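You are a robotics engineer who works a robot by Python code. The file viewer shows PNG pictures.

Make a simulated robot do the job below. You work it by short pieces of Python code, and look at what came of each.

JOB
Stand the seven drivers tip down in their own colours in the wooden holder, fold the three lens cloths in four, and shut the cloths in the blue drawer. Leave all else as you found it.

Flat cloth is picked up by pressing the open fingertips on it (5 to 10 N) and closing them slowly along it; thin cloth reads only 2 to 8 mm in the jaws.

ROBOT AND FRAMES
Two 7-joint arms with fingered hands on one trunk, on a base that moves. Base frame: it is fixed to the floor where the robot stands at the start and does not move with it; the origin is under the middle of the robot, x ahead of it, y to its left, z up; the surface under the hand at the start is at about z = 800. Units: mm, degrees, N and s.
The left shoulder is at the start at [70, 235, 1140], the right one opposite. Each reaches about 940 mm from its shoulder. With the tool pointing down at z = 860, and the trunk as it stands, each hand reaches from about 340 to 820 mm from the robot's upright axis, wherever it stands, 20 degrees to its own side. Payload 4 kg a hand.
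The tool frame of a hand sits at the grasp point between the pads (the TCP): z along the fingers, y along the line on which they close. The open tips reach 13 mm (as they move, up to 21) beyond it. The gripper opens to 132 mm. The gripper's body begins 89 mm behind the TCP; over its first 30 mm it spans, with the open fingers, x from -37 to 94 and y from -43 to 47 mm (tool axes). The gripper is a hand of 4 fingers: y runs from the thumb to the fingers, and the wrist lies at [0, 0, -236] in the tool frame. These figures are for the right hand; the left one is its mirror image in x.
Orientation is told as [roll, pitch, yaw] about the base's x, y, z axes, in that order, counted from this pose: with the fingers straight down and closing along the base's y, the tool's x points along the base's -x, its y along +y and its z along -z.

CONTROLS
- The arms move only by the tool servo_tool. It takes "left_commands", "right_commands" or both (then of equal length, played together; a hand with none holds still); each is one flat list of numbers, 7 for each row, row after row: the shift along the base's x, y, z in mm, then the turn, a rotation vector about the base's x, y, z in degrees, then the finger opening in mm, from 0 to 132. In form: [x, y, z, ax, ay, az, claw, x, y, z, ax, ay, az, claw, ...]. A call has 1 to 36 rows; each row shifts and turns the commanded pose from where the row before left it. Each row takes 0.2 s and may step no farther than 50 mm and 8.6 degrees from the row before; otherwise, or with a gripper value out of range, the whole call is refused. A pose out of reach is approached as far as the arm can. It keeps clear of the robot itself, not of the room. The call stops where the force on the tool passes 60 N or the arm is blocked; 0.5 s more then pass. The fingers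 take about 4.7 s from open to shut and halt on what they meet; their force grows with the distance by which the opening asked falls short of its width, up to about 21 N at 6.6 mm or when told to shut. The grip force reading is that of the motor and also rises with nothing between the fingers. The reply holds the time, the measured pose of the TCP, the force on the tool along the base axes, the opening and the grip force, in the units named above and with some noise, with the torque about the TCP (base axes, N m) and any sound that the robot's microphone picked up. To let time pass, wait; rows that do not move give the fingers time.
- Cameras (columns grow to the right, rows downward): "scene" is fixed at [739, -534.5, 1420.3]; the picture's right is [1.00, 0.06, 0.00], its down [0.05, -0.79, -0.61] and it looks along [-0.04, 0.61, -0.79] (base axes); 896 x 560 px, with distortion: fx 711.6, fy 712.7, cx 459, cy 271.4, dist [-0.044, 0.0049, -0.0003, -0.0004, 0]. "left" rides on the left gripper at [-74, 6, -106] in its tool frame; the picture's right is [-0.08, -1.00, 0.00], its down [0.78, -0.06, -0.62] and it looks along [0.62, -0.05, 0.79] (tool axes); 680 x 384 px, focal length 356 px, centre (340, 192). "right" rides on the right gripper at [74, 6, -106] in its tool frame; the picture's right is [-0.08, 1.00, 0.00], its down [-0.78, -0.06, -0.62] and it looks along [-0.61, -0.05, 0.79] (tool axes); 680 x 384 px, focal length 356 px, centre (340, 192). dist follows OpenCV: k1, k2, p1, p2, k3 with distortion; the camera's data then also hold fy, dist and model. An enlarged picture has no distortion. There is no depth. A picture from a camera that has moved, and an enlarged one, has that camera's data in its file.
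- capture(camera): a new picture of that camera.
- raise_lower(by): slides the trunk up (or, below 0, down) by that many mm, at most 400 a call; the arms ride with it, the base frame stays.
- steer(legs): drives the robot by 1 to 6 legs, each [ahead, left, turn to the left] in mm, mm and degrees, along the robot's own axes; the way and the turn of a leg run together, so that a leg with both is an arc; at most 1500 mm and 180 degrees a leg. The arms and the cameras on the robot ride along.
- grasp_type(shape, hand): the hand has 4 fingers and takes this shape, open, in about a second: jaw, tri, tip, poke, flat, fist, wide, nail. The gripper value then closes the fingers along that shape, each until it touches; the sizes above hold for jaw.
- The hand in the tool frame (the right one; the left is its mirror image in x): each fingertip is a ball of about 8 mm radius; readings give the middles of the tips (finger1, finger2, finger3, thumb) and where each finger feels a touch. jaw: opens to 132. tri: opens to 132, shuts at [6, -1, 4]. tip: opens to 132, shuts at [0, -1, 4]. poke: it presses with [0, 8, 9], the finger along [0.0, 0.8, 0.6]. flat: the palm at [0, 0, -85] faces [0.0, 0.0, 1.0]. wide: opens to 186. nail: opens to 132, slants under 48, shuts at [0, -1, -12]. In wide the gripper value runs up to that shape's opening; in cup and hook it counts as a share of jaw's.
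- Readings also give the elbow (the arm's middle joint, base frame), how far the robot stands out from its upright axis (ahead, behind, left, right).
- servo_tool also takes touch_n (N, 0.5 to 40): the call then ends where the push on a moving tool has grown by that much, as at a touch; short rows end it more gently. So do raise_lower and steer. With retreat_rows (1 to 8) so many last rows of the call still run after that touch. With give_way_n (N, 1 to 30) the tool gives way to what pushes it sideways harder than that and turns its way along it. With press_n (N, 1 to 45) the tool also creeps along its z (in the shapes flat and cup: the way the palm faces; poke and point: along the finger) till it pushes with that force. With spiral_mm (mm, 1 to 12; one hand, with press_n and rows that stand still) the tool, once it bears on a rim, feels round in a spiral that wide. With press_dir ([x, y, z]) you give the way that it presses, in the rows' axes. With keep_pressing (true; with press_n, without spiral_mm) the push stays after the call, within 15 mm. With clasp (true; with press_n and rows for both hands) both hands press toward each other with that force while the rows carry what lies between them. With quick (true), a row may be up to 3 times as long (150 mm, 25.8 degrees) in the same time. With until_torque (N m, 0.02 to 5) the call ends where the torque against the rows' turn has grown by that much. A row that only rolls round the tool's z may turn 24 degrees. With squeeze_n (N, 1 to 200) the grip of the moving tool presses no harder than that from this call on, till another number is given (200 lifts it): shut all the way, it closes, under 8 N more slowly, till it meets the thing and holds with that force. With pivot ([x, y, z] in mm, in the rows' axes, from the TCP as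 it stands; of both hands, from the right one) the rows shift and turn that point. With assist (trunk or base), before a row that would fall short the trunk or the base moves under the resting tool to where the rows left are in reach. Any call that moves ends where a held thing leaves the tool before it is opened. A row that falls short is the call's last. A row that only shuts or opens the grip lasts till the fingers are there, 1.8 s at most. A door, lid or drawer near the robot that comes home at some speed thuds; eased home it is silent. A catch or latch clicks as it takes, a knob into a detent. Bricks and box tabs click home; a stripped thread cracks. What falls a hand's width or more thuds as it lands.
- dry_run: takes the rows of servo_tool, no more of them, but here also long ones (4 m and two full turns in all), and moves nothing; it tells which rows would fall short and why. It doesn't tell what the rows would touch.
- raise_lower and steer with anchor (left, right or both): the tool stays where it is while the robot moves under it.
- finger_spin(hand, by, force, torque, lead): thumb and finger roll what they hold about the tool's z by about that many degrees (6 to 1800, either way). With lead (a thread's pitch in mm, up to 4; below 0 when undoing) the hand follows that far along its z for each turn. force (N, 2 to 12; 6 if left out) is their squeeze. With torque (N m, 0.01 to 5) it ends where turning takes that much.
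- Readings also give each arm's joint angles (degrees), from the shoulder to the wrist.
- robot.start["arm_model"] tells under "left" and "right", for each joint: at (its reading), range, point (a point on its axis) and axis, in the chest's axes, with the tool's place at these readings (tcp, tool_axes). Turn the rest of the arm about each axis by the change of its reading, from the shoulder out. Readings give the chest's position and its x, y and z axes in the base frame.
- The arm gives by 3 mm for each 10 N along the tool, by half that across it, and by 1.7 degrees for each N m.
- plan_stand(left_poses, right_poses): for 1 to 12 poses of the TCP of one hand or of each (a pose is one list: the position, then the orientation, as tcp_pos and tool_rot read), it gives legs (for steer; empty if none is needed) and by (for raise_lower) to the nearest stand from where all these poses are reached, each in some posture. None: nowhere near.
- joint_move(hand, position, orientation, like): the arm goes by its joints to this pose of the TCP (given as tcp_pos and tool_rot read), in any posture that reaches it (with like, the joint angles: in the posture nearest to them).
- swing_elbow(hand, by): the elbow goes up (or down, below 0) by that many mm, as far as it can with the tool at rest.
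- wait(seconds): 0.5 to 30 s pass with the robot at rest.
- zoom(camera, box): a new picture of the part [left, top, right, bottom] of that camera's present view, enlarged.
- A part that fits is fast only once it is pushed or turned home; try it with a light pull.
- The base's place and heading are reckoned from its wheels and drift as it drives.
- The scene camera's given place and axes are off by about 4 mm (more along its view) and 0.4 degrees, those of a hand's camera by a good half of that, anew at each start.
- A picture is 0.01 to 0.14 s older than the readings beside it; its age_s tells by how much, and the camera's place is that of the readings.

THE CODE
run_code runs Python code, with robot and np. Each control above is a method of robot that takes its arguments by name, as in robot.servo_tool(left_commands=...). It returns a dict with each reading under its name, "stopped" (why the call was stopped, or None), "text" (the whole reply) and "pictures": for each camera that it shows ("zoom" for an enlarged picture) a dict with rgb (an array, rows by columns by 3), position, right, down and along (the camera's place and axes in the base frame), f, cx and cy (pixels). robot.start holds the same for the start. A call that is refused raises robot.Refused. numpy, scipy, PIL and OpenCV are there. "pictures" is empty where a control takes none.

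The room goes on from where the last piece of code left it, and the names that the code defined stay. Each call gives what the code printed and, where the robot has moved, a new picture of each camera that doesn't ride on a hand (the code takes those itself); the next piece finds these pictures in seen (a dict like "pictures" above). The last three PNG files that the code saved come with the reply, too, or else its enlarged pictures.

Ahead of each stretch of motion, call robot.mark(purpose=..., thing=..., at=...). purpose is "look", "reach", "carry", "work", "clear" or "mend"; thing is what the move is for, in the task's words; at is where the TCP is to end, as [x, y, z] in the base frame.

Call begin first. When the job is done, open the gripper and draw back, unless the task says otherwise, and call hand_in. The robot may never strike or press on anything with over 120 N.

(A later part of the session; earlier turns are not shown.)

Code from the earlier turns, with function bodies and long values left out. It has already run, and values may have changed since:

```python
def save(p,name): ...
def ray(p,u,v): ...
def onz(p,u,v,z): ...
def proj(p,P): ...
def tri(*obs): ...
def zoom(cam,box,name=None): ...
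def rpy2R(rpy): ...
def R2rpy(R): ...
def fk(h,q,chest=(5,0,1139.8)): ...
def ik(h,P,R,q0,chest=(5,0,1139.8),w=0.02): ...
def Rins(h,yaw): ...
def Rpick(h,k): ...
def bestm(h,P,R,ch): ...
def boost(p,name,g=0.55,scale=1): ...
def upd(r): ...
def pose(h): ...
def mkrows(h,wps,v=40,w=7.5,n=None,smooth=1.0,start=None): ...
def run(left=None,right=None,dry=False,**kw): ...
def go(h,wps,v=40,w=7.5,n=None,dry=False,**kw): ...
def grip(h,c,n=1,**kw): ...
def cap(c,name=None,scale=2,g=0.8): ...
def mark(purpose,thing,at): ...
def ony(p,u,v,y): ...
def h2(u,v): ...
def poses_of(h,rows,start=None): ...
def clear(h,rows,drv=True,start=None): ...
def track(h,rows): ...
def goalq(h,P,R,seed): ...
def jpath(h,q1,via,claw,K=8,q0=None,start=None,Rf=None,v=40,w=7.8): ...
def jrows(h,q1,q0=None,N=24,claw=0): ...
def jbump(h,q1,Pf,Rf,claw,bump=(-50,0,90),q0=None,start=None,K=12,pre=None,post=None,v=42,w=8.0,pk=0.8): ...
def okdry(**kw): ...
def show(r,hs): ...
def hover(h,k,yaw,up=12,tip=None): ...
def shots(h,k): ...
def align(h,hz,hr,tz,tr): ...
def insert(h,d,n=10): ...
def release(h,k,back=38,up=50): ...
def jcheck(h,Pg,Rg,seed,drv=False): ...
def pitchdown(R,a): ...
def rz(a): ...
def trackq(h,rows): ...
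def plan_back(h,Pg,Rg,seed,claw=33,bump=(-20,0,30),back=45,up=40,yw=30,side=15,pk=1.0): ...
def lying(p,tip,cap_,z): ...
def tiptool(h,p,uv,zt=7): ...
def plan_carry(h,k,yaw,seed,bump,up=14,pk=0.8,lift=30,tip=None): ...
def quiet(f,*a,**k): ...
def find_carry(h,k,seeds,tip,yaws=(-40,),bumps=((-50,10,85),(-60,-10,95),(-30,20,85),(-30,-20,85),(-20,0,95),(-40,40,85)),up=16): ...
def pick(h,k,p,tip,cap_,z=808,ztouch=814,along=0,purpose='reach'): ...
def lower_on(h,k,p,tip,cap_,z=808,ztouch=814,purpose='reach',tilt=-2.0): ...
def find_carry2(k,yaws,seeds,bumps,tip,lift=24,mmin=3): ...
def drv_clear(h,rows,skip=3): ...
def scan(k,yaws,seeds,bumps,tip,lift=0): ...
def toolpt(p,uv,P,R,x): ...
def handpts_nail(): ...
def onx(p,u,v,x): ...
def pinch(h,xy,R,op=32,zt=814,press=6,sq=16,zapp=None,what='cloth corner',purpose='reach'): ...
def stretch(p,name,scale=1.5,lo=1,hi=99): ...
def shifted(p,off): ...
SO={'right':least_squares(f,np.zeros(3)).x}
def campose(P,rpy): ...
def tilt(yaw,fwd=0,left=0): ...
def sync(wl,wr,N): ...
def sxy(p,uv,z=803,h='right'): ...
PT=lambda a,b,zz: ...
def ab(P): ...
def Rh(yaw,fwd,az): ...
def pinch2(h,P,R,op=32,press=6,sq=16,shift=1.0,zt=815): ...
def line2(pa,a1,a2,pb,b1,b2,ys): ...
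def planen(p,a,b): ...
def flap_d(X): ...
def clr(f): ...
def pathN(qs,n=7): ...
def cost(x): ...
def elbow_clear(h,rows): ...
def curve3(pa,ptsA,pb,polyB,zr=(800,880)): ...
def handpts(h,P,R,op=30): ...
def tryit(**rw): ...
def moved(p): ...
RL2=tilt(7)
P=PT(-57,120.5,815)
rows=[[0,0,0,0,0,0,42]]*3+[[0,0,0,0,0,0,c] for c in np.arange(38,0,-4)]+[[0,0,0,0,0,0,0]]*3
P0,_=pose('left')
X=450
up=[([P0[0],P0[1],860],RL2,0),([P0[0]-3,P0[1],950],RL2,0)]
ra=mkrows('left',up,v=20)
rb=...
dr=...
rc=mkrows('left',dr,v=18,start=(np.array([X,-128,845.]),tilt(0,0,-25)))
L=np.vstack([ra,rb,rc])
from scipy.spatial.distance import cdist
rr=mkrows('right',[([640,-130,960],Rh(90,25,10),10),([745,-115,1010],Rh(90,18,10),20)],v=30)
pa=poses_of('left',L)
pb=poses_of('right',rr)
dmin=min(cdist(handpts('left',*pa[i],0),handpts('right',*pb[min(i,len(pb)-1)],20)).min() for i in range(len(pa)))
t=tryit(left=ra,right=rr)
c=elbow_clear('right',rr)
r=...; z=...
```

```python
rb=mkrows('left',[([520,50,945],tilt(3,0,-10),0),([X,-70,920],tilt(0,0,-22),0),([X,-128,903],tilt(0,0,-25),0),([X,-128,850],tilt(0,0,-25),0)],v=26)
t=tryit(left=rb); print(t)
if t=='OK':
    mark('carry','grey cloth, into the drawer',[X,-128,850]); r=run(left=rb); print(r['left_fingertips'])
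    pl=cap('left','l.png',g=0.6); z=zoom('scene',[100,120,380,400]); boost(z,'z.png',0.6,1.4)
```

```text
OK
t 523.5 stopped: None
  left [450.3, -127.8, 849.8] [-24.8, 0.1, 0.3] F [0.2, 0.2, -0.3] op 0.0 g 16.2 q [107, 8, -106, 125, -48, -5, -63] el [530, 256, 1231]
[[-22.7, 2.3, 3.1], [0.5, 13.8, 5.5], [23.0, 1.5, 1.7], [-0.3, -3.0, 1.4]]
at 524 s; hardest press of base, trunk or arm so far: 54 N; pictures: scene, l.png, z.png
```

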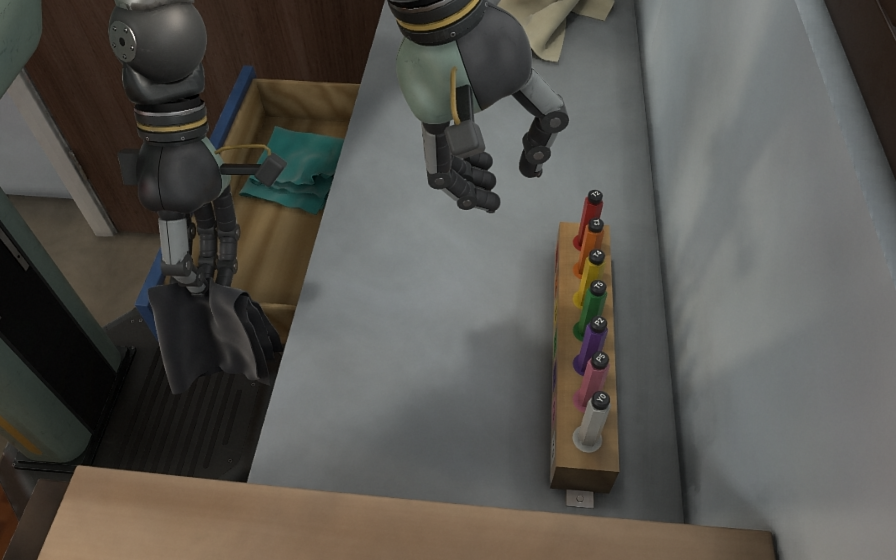

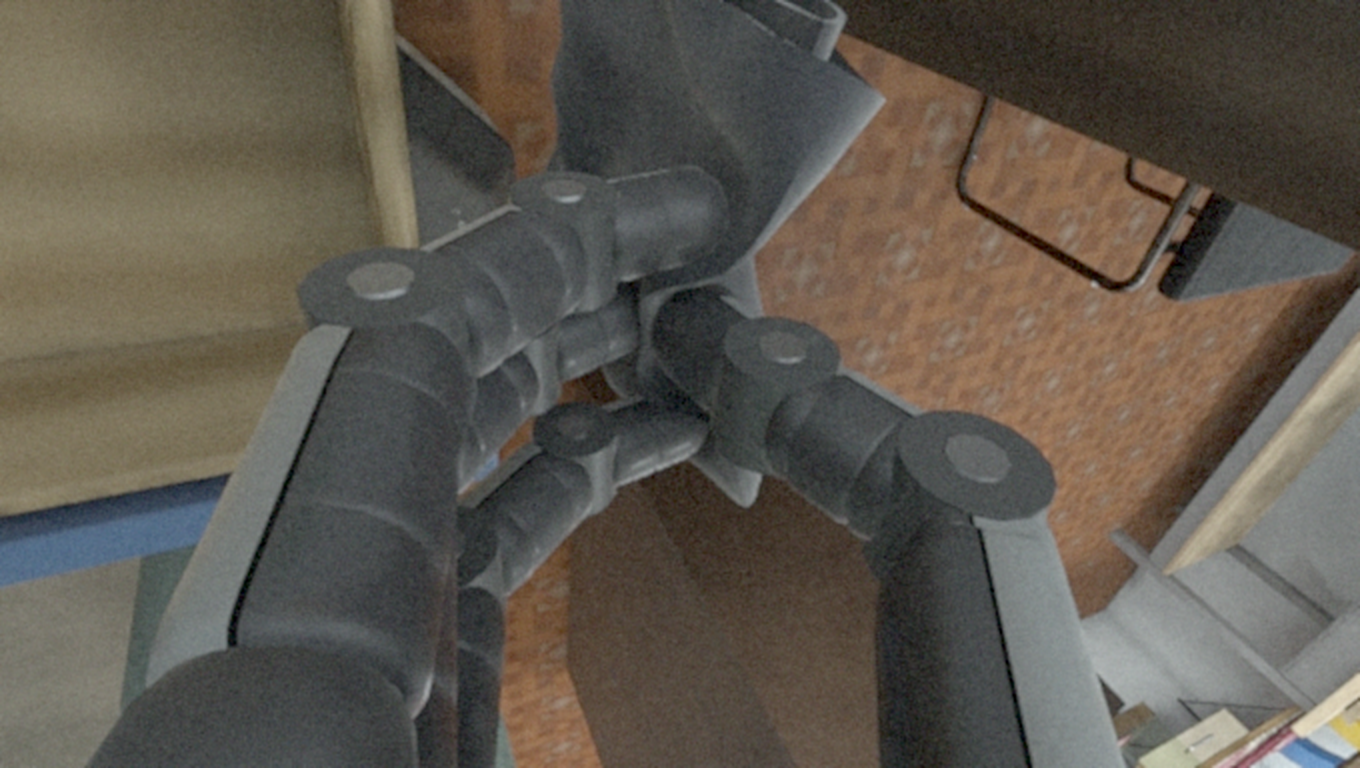

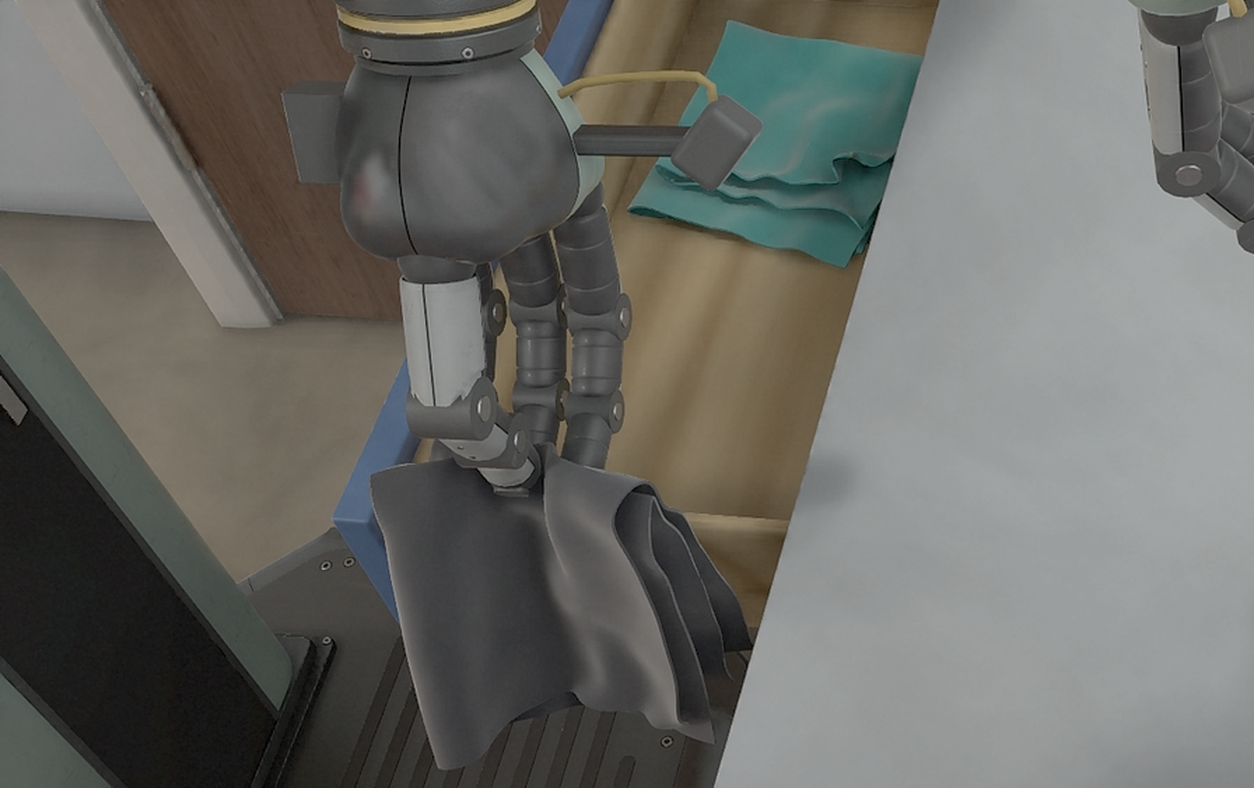

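```python
dr=[([X,-100,835],tilt(0,0,-25),0),([X,-60,818],tilt(0,0,-25),0),([X,-18,795],tilt(0,0,-25),0),([X,4,770],tilt(0,0,-25),0),([X,35,756],tilt(0,0,-24),0),([X,62,738],tilt(0,0,-22),0),([X,78,724],tilt(0,0,-18),0)]
rc=mkrows('left',dr,v=14); t=tryit(left=rc); print(t)
if t=='OK':
    mark('carry','grey cloth, into the drawer',dr[-1][0]); r=run(left=rc); print(r['left_fingertips'])
    pl=cap('left','l.png',g=0.6); z=zoom('scene',[140,120,380,360]); boost(z,'z.png',0.6,1.4)
```

```text
OK
t 528.4 stopped: None
  left [449.6, 78.7, 724.5] [-17.9, 0.0, -0.2] F [0.2, 0.1, 0.0] op 0.0 g 15.8 q [97, 35, -127, 134, -43, -18, -93] el [493, 421, 1158]
[[-22.7, 2.1, 2.0], [0.5, 13.8, 5.5], [23.0, 1.5, 1.7], [-0.3, -3.0, 1.4]]
at 528 s; hardest press of base, trunk or arm so far: 54 N; pictures: scene, l.png, z.png
```

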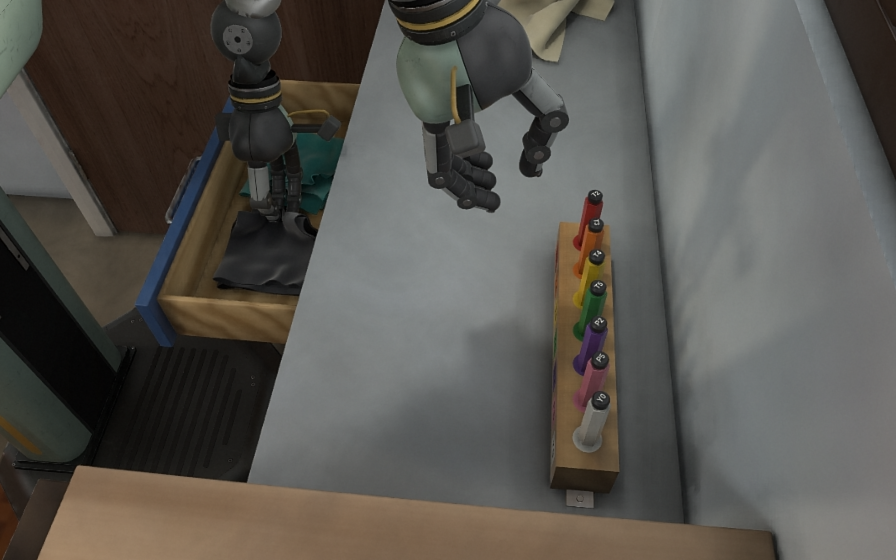

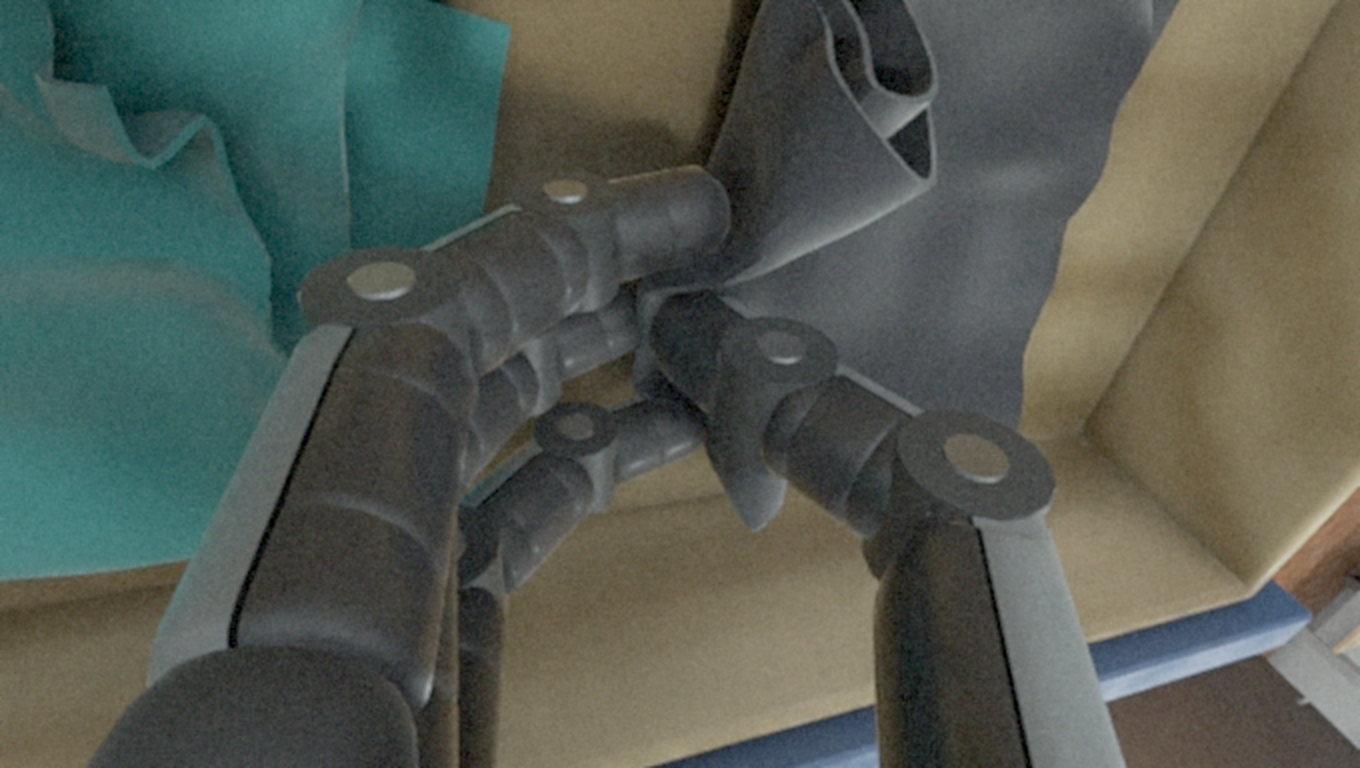

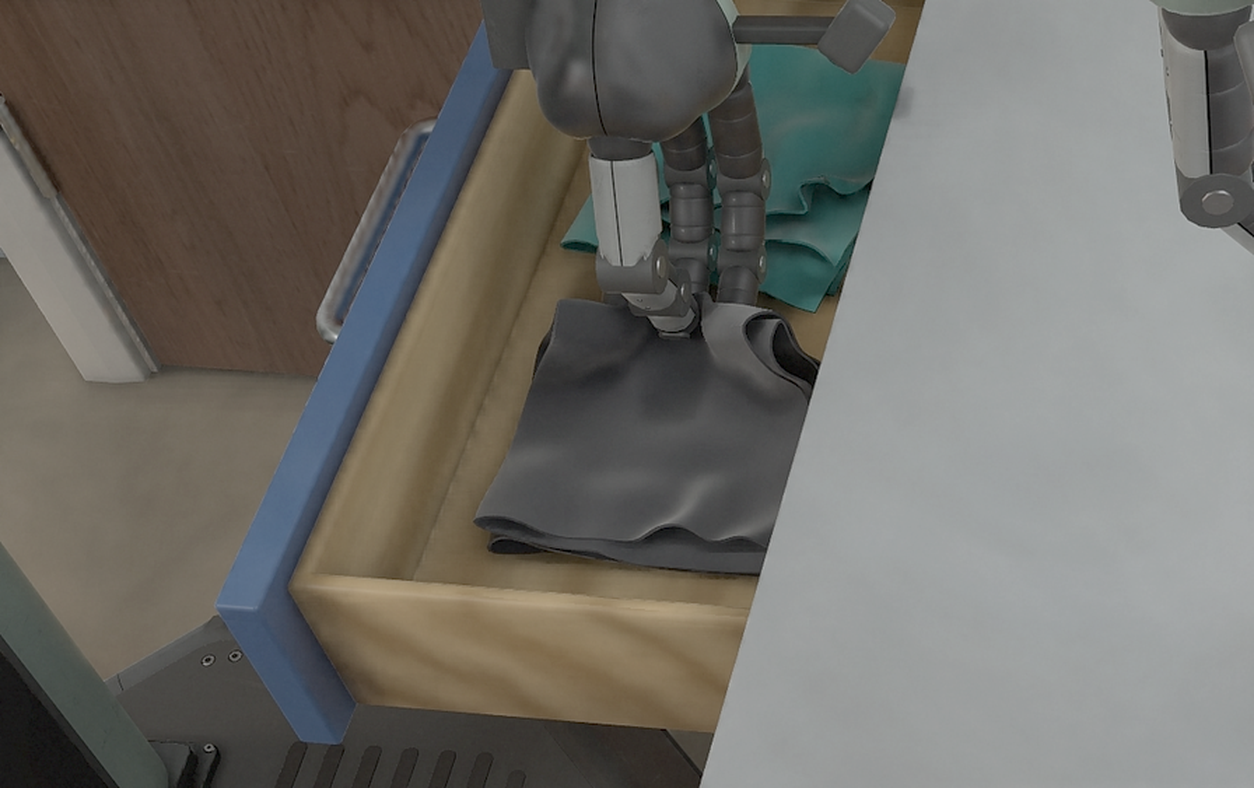

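```python
mark('carry','grey cloth, into the drawer',[X,80,716])
r=go('left',[([X,80,716],tilt(0,0,0),0)],v=10,w=4)
mark('clear','grey cloth, let go',[X,95,717])
r=run(left=[[0,2.6,0.2,0,0,0,c] for c in (6,12,18,24,29,32)]+[[0,0,0,0,0,0,32]])
pl=cap('left','l.png',g=0.6); z=zoom('scene',[140,120,380,360]); boost(z,'z.png',0.6,1.4)
```

```text
t 530.3 stopped: None
  left [450.6, 79.6, 716.2] [-0.2, -0.2, 0.2] F [0.3, -0.3, 0.5] op 0.0 g 16.1 q [100, 15, -124, 129, -59, -12, -72] el [535, 305, 1178]
t 532.1 stopped: None
  left [450.0, 95.2, 717.3] [-0.3, -0.1, 0.1] F [0.4, 0.0, 0.0] op 30.9 g 0.0 q [100, 18, -125, 131, -59, -13, -73] el [531, 322, 1180]
at 532 s; hardest press of base, trunk or arm so far: 54 N; pictures: scene, l.png, z.png
```

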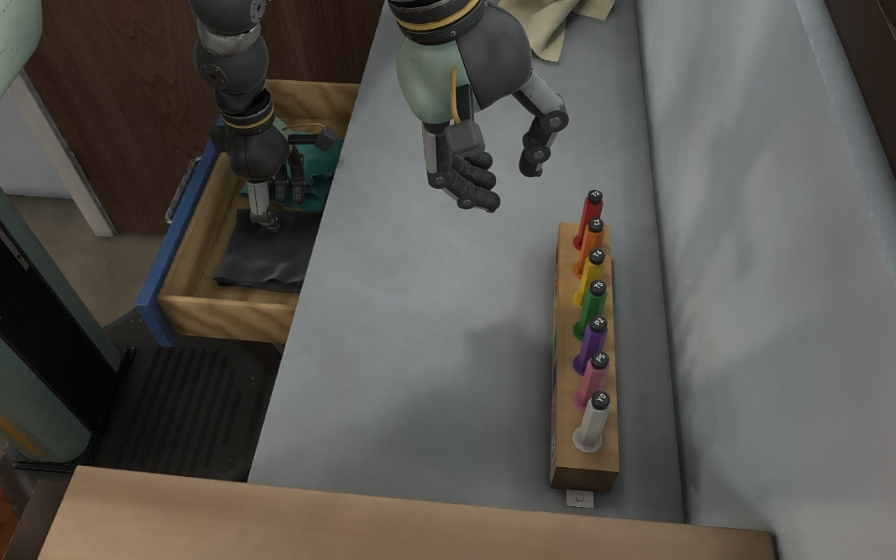

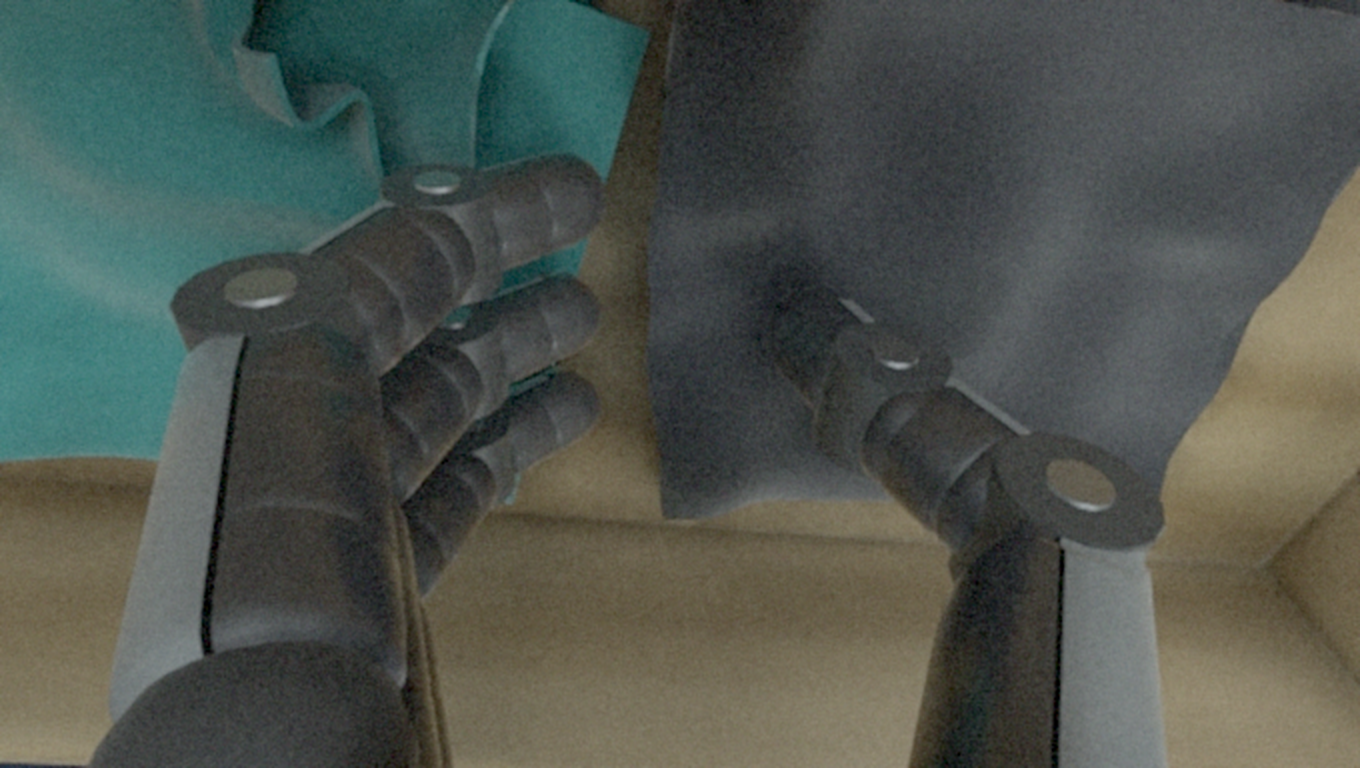

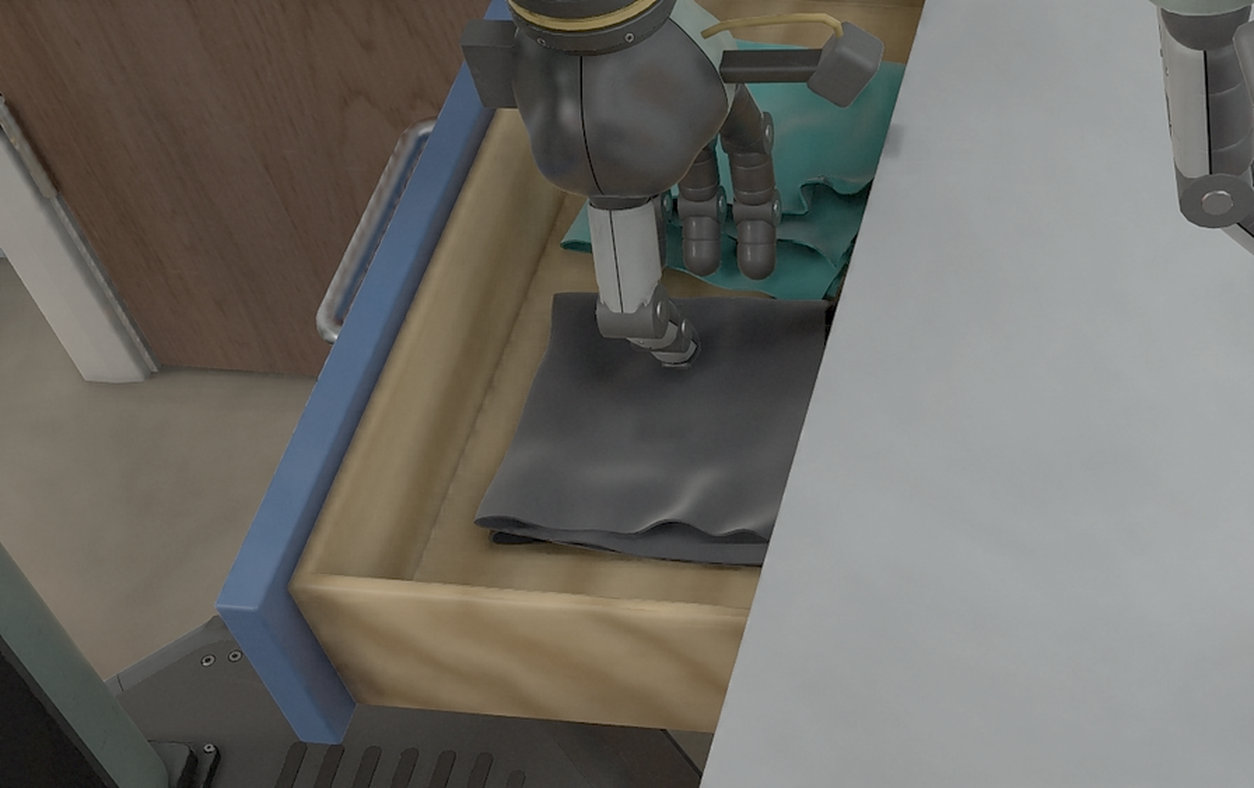

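```python
pl_dr=pl
for nm,uv,zs in (('L2 corner',(648,35),(695,697)),('L4 corner?',(238,47),(704,710,716)),('L4 bump',(298,126),(708,714)),('L4 b2',(362,92),(704,710)),('L4 edge',(380,170),(700,705)),('L3 edge',(477,100),(698,703)),('L3 top',(512,2),(698,703))):
    print(nm,[onz(pl,*h2(*uv),zz).round(0).tolist() for zz in zs])
zl=zoom('left',[60,0,340,158]); boost(zl,'zl.png',0.55,1.8)
z=zoom('scene',[270,130,360,220]); boost(z,'z.png',0.55,1.4)
```

```text
L2 corner [[496.0, 105.0, 695.0], [497.0, 105.0, 697.0]]
L4 corner? [[492.0, 168.0, 704.0], [493.0, 165.0, 710.0], [495.0, 161.0, 716.0]]
L4 bump [[481.0, 160.0, 708.0], [484.0, 157.0, 714.0]]
L4 b2 [[486.0, 150.0, 704.0], [488.0, 148.0, 710.0]]
L4 edge [[472.0, 151.0, 700.0], [474.0, 149.0, 705.0]]
L3 edge [[485.0, 133.0, 698.0], [486.0, 132.0, 703.0]]
L3 top [[500.0, 127.0, 698.0], [501.0, 126.0, 703.0]]
at 532 s; hardest press of base, trunk or arm so far: 54 N; pictures: zl.png, z.png
```

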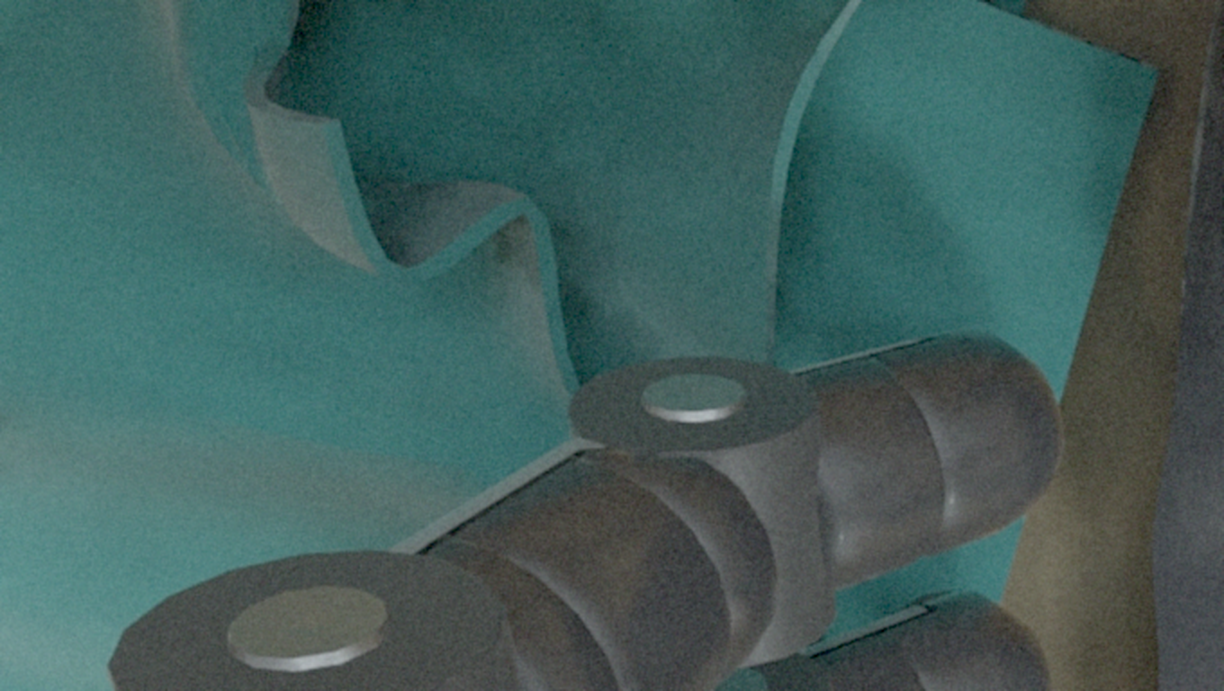

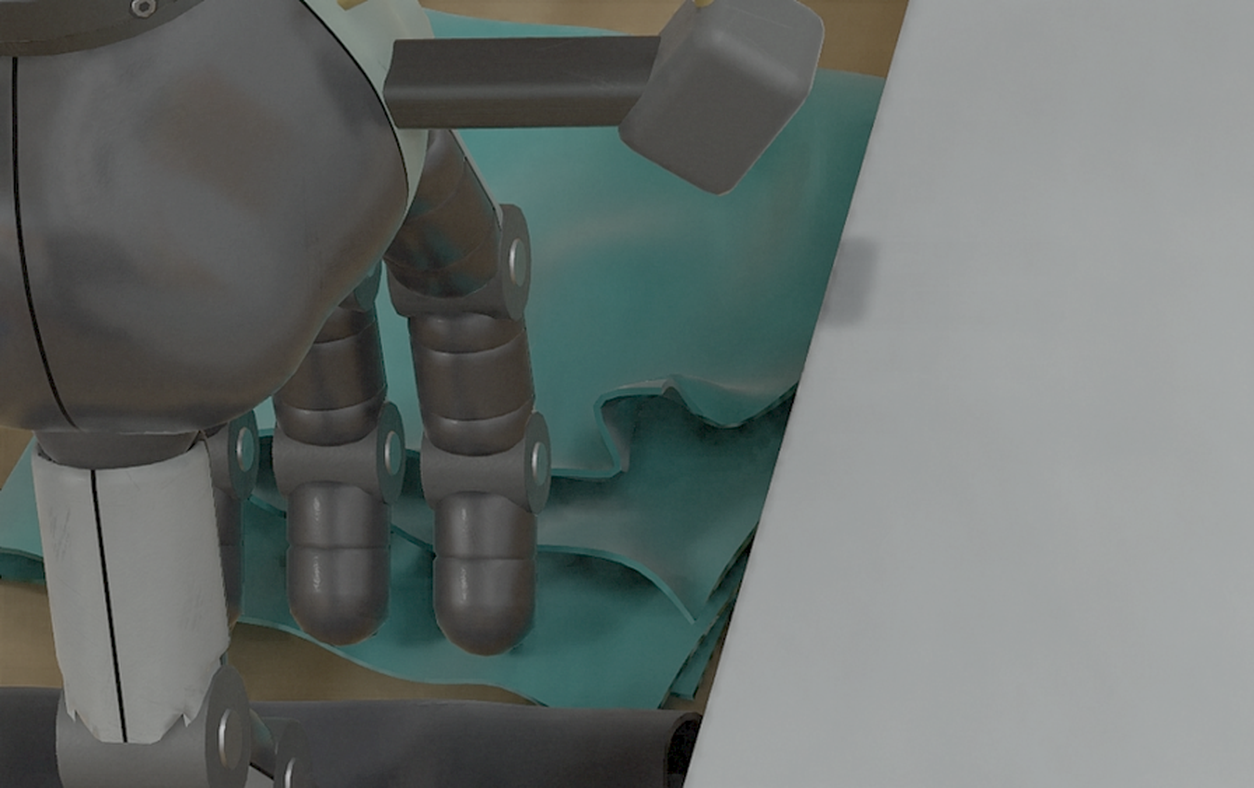

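```python
zs=shifted(z,SO['left'])
pairs={'b':((525,200),(615,470)),'c':((400,270),(600,400)),'d':((340,120),(668,383)),'E':((258,95),(690,395)),'L3':((790,120),(600,550))}
for k,(a,b) in pairs.items(): print(k,tri((zl,a[0]/1.8,a[1]/1.8),(zs,b[0]/1.4,b[1]/1.4)))
poly=np.array([(555,472),(615,470),(622,450),(600,400),(630,388),(670,383),(700,405),(730,428),(795,385)])/1.4
_=curve3(zl,np.array([(570,380),(548,270),(525,200),(460,240),(400,270),(365,220),(340,120),(275,110),(255,80),(285,45),(300,10)])/1.8,zs,poly,zr=(692,730))
print('corner e',[onz(zs,730/1.4,428/1.4,zz).round(0) for zz in (698,703,708)],'L3 corner',onz(zs,695/1.4,620/1.4,698).round(0), 'spine far',onz(zs,885/1.4,78/1.4,705).round(0),onz(zs,430/1.4,12/1.4,702).round(0))
```

```text
b (array([485.52, 148.02, 710.26]), [2.54, 2.54])
c (array([483.58, 153.3 , 720.19]), [2.44, 2.44])
d (array([495.81, 149.9 , 728.82]), [1.71, 1.71])
E (array([493.88, 162.14, 714.19]), [0.79, 0.79])
L3 (array([490.16, 128.02, 712.89]), [5.24, 5.24])
[317. 211.] 0.4 [475.8 146.6 711.5]
[304. 150.] 1.6 [486.9 143.3 720. ]
[292. 111.] 21.0 [490.4 145.  717.5]
[256. 133.] 8.5 [484.8 153.3 709.5]
[222. 150.] 0.1 [480.  161.3 703. ]
[203. 122.] 0.5 [491.8 150.4 728. ]
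[189.  67.] 0.3 [496.  152.9 723. ]
[153.  61.] 0.3 [493.7 161.7 713.5]
[142.  44.] 0.2 [493.9 165.8 707.5]
[158.  25.] 0.4 [496.7 162.1 709.5]
[167.   6.] 0.2 [498.7 161.  708.5]
corner e [array([496., 171., 698.]), array([497., 166., 703.]), array([499., 161., 708.])] L3 corner [498. 128. 698.] spine far [509. 249. 705.] [427. 264. 702.]
at 532 s; hardest press of base, trunk or arm so far: 54 N; pictures: none, as the robot has not moved
```

```python
RT=tilt(0,8)
mark('mend','teal cloth, even its top layer',[490,160,745])
w=[([451,100,738],tilt(0,2),32),([475,140,752],tilt(0,6),30),([490,160,745],RT,28)]
rows=mkrows('left',w,v=18); t=tryit(left=rows); print(t)
if t=='OK':
    r=run(left=rows); pl=cap('left','l.png',g=0.6)
```

```text
OK
t 534.0 stopped: None
  left [490.8, 160.2, 744.7] [-0.1, -8.1, 0.0] F [0.3, 0.4, -0.3] op 28.1 g 0.1 q [103, 32, -125, 136, -64, -19, -82] el [499, 403, 1191]
at 534 s; hardest press of base, trunk or arm so far: 54 N; pictures: scene, l.png
```

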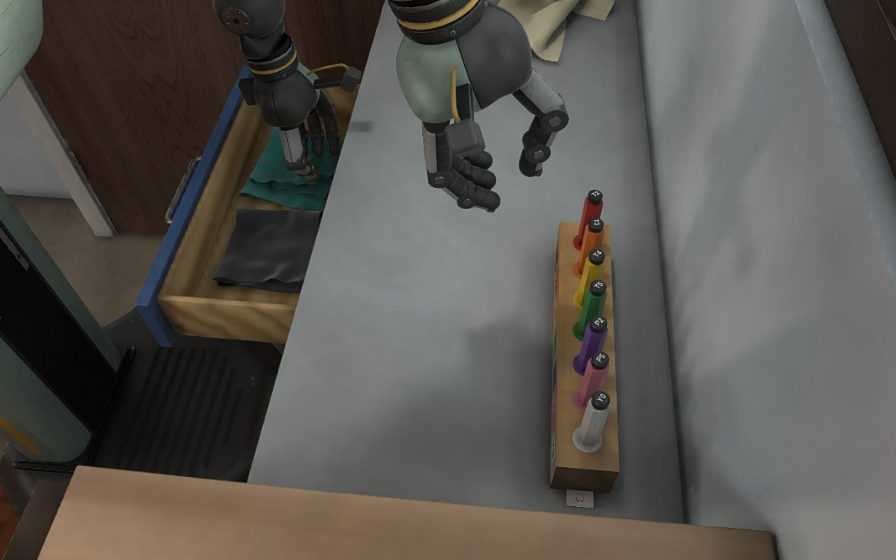

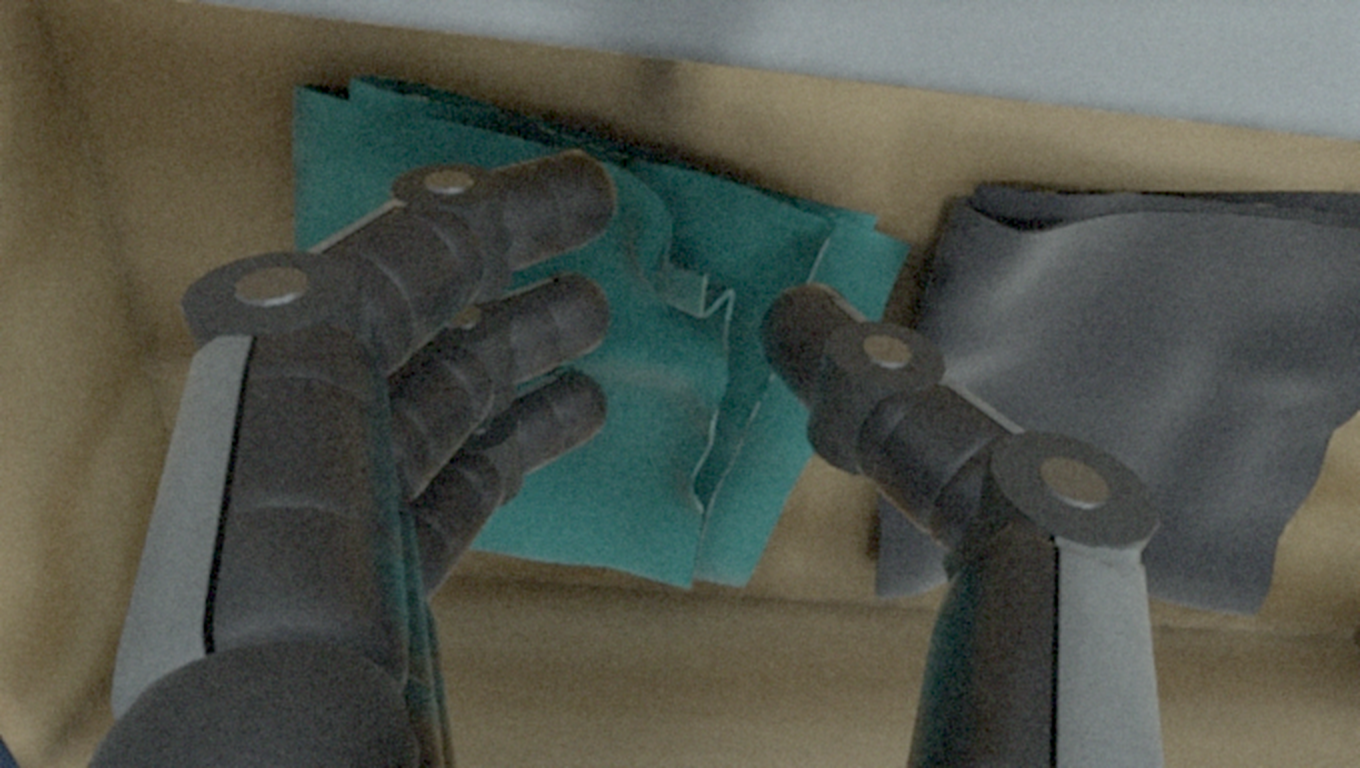

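```python
z2=zoom('left',[280,60,470,190]); boost(z2,'z2.png',0.5,1.8)
for k,a,b in (('b',(362,92),(732,291)),('c',(298,126),(703,317)),('d',(280,54),(706,276)),('E',(238,47),(668,268)),('L2c',(648,35),(909,244))):
    print(k,tri((pl_dr,*h2(*a)),(pl,*h2(*b))))
for k,uv,zz in (('L1c',(877,216),695),('L3c',(836,222),699),('spine L4',(297,87),705),('spine L3',(352,77),703),('near L34',(691,588),703),('near L12',(744,586),697),('L4 round',(665,205),706),('L4 round2',(625,165),706)): print(k,onz(pl,*h2(*uv),zz).round(0))
```

```text
b (array([487.44, 148.52, 708.3 ]), [0.12, 0.12])
c (array([484.56, 155.26, 717.18]), [0.15, 0.15])
d (array([494.22, 155.44, 716.98]), [0.32, 0.32])
E (array([493.53, 163.54, 712.23]), [0.21, 0.21])
L2c (array([496.12, 105.03, 693.04]), [0.23, 0.23])
L1c [503. 115. 695.]
L3c [502. 125. 699.]
spine L4 [524. 240. 705.]
spine L3 [526. 230. 703.]
near L34 [388. 150. 703.]
near L12 [383. 132. 697.]
L4 round [505. 165. 706.]
L4 round2 [513. 174. 706.]
at 534 s; hardest press of base, trunk or arm so far: 54 N; pictures: z2.png
```

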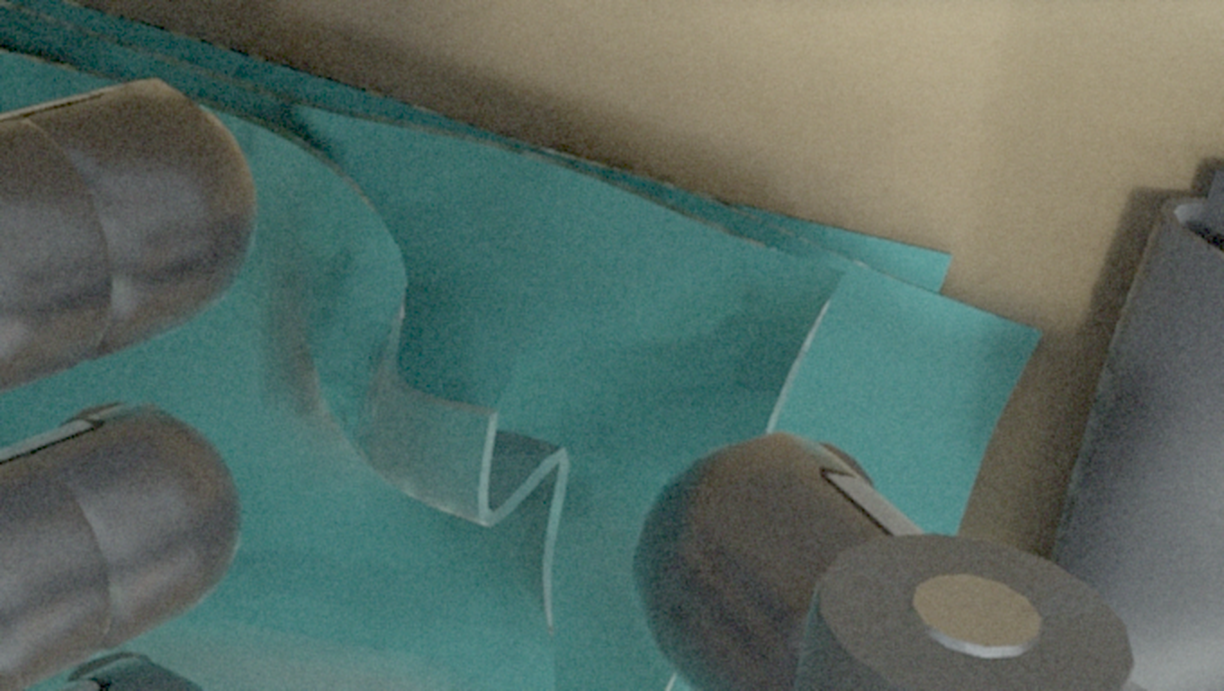

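```python
mark('mend','teal cloth, top corner',[489,152,715])
r=go('left',[([488.5,163,715.5],RT,26)],v=12,touch_n=3)
rows=[[0,-1.5,0,0,0,0,c] for c in (22,18,14,10,6,2,0)]+[[0,0,0,0,0,0,0]]*3
r=run(left=rows,squeeze_n=12); print(r['left_fingertips'])
pl=cap('left','l.png',g=0.55)
```

```text
t 535.7 stopped: None
  left [488.3, 162.8, 715.7] [0.0, -8.0, 0.0] F [-0.2, -0.1, 1.0] op 26.8 g 0.3 q [99, 32, -127, 134, -62, -24, -84] el [502, 402, 1167]
t 538.2 stopped: None
  left [487.7, 152.3, 715.2] [0.0, -8.0, 0.0] F [-0.1, 0.3, 0.1] op 5.2 g 11.7 q [99, 30, -126, 133, -62, -23, -82] el [508, 391, 1166]
   ['left_mean force: [-0.01, 0.12, -0.04]', 'right_mean force: [0.07, -0.49, 0.08]']
[[-22.9, 4.5, 3.0], [-0.2, 11.8, 5.4], [23.1, 4.1, 3.0], [0.5, -5.4, 0.2]]
at 538 s; hardest press of base, trunk or arm so far: 54 N; pictures: scene, l.png
```

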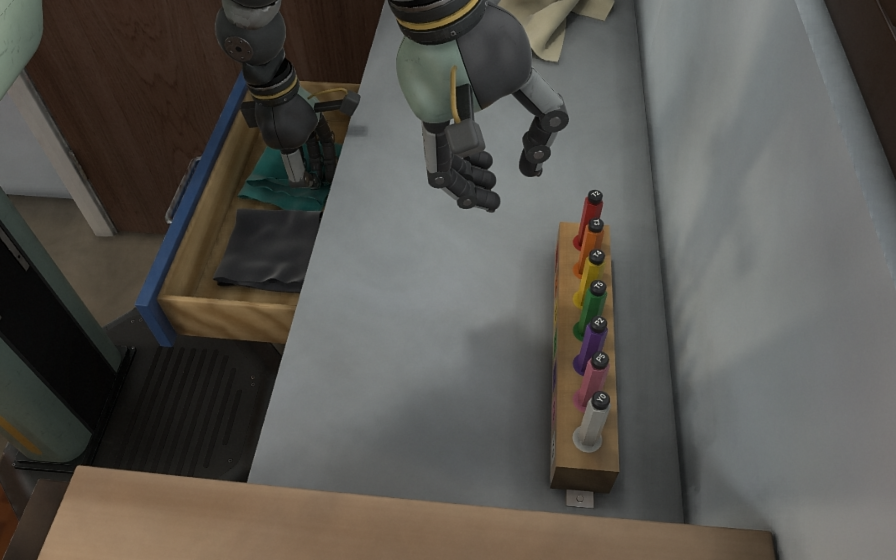

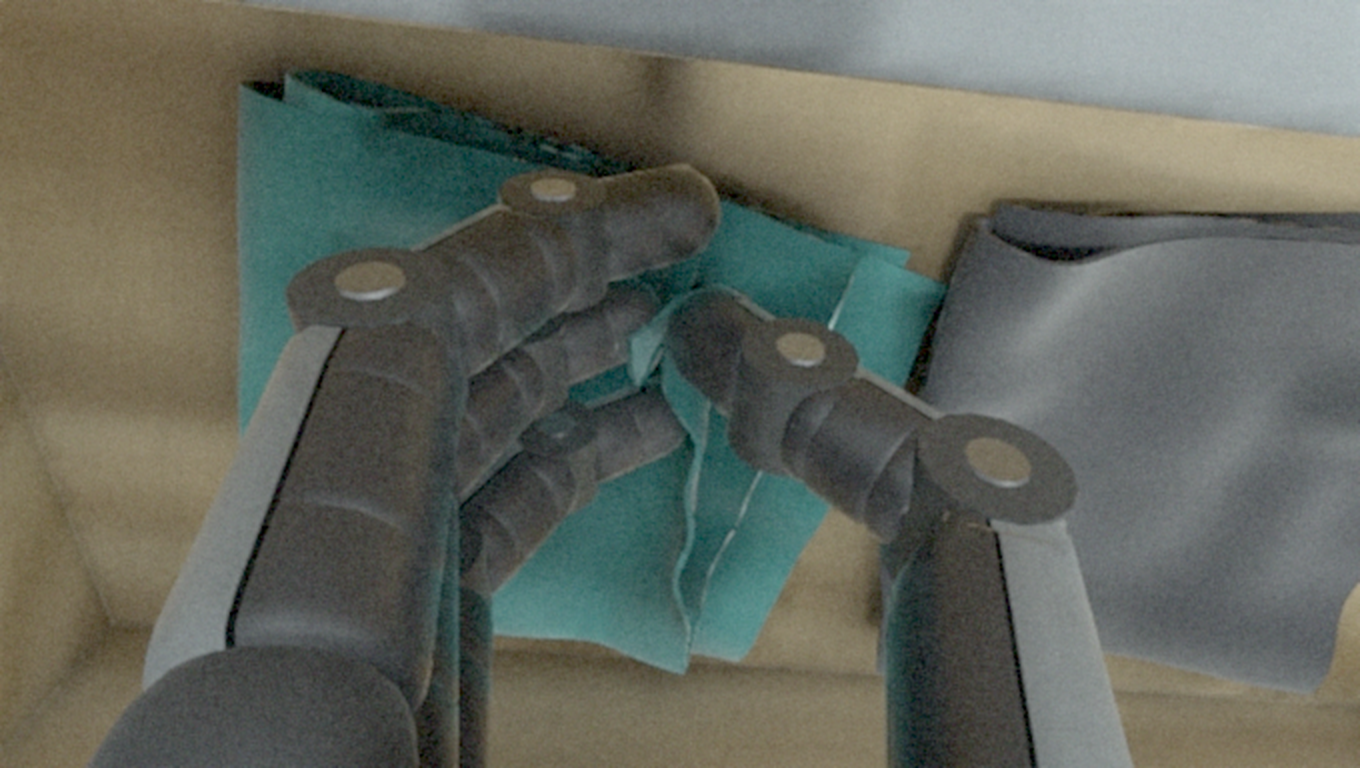

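```python
mark('mend','teal cloth, draw the top corner even',[491,127,719])
r=go('left',[([490,140,719],RT,0),([491,127,719],RT,0)],v=6)
pl=cap('left','l.png',g=0.55); z=zoom('scene',[230,110,370,240]); boost(z,'z.png',0.55,1.4)
```

```text
t 540.0 stopped: None
  left [490.8, 127.3, 719.8] [0.0, -8.1, -0.1] F [-0.1, 0.4, -0.3] op 0.0 g 12.7 q [98, 25, -124, 132, -64, -22, -78] el [519, 364, 1167]
at 540 s; hardest press of base, trunk or arm so far: 54 N; pictures: scene, l.png, z.png
```

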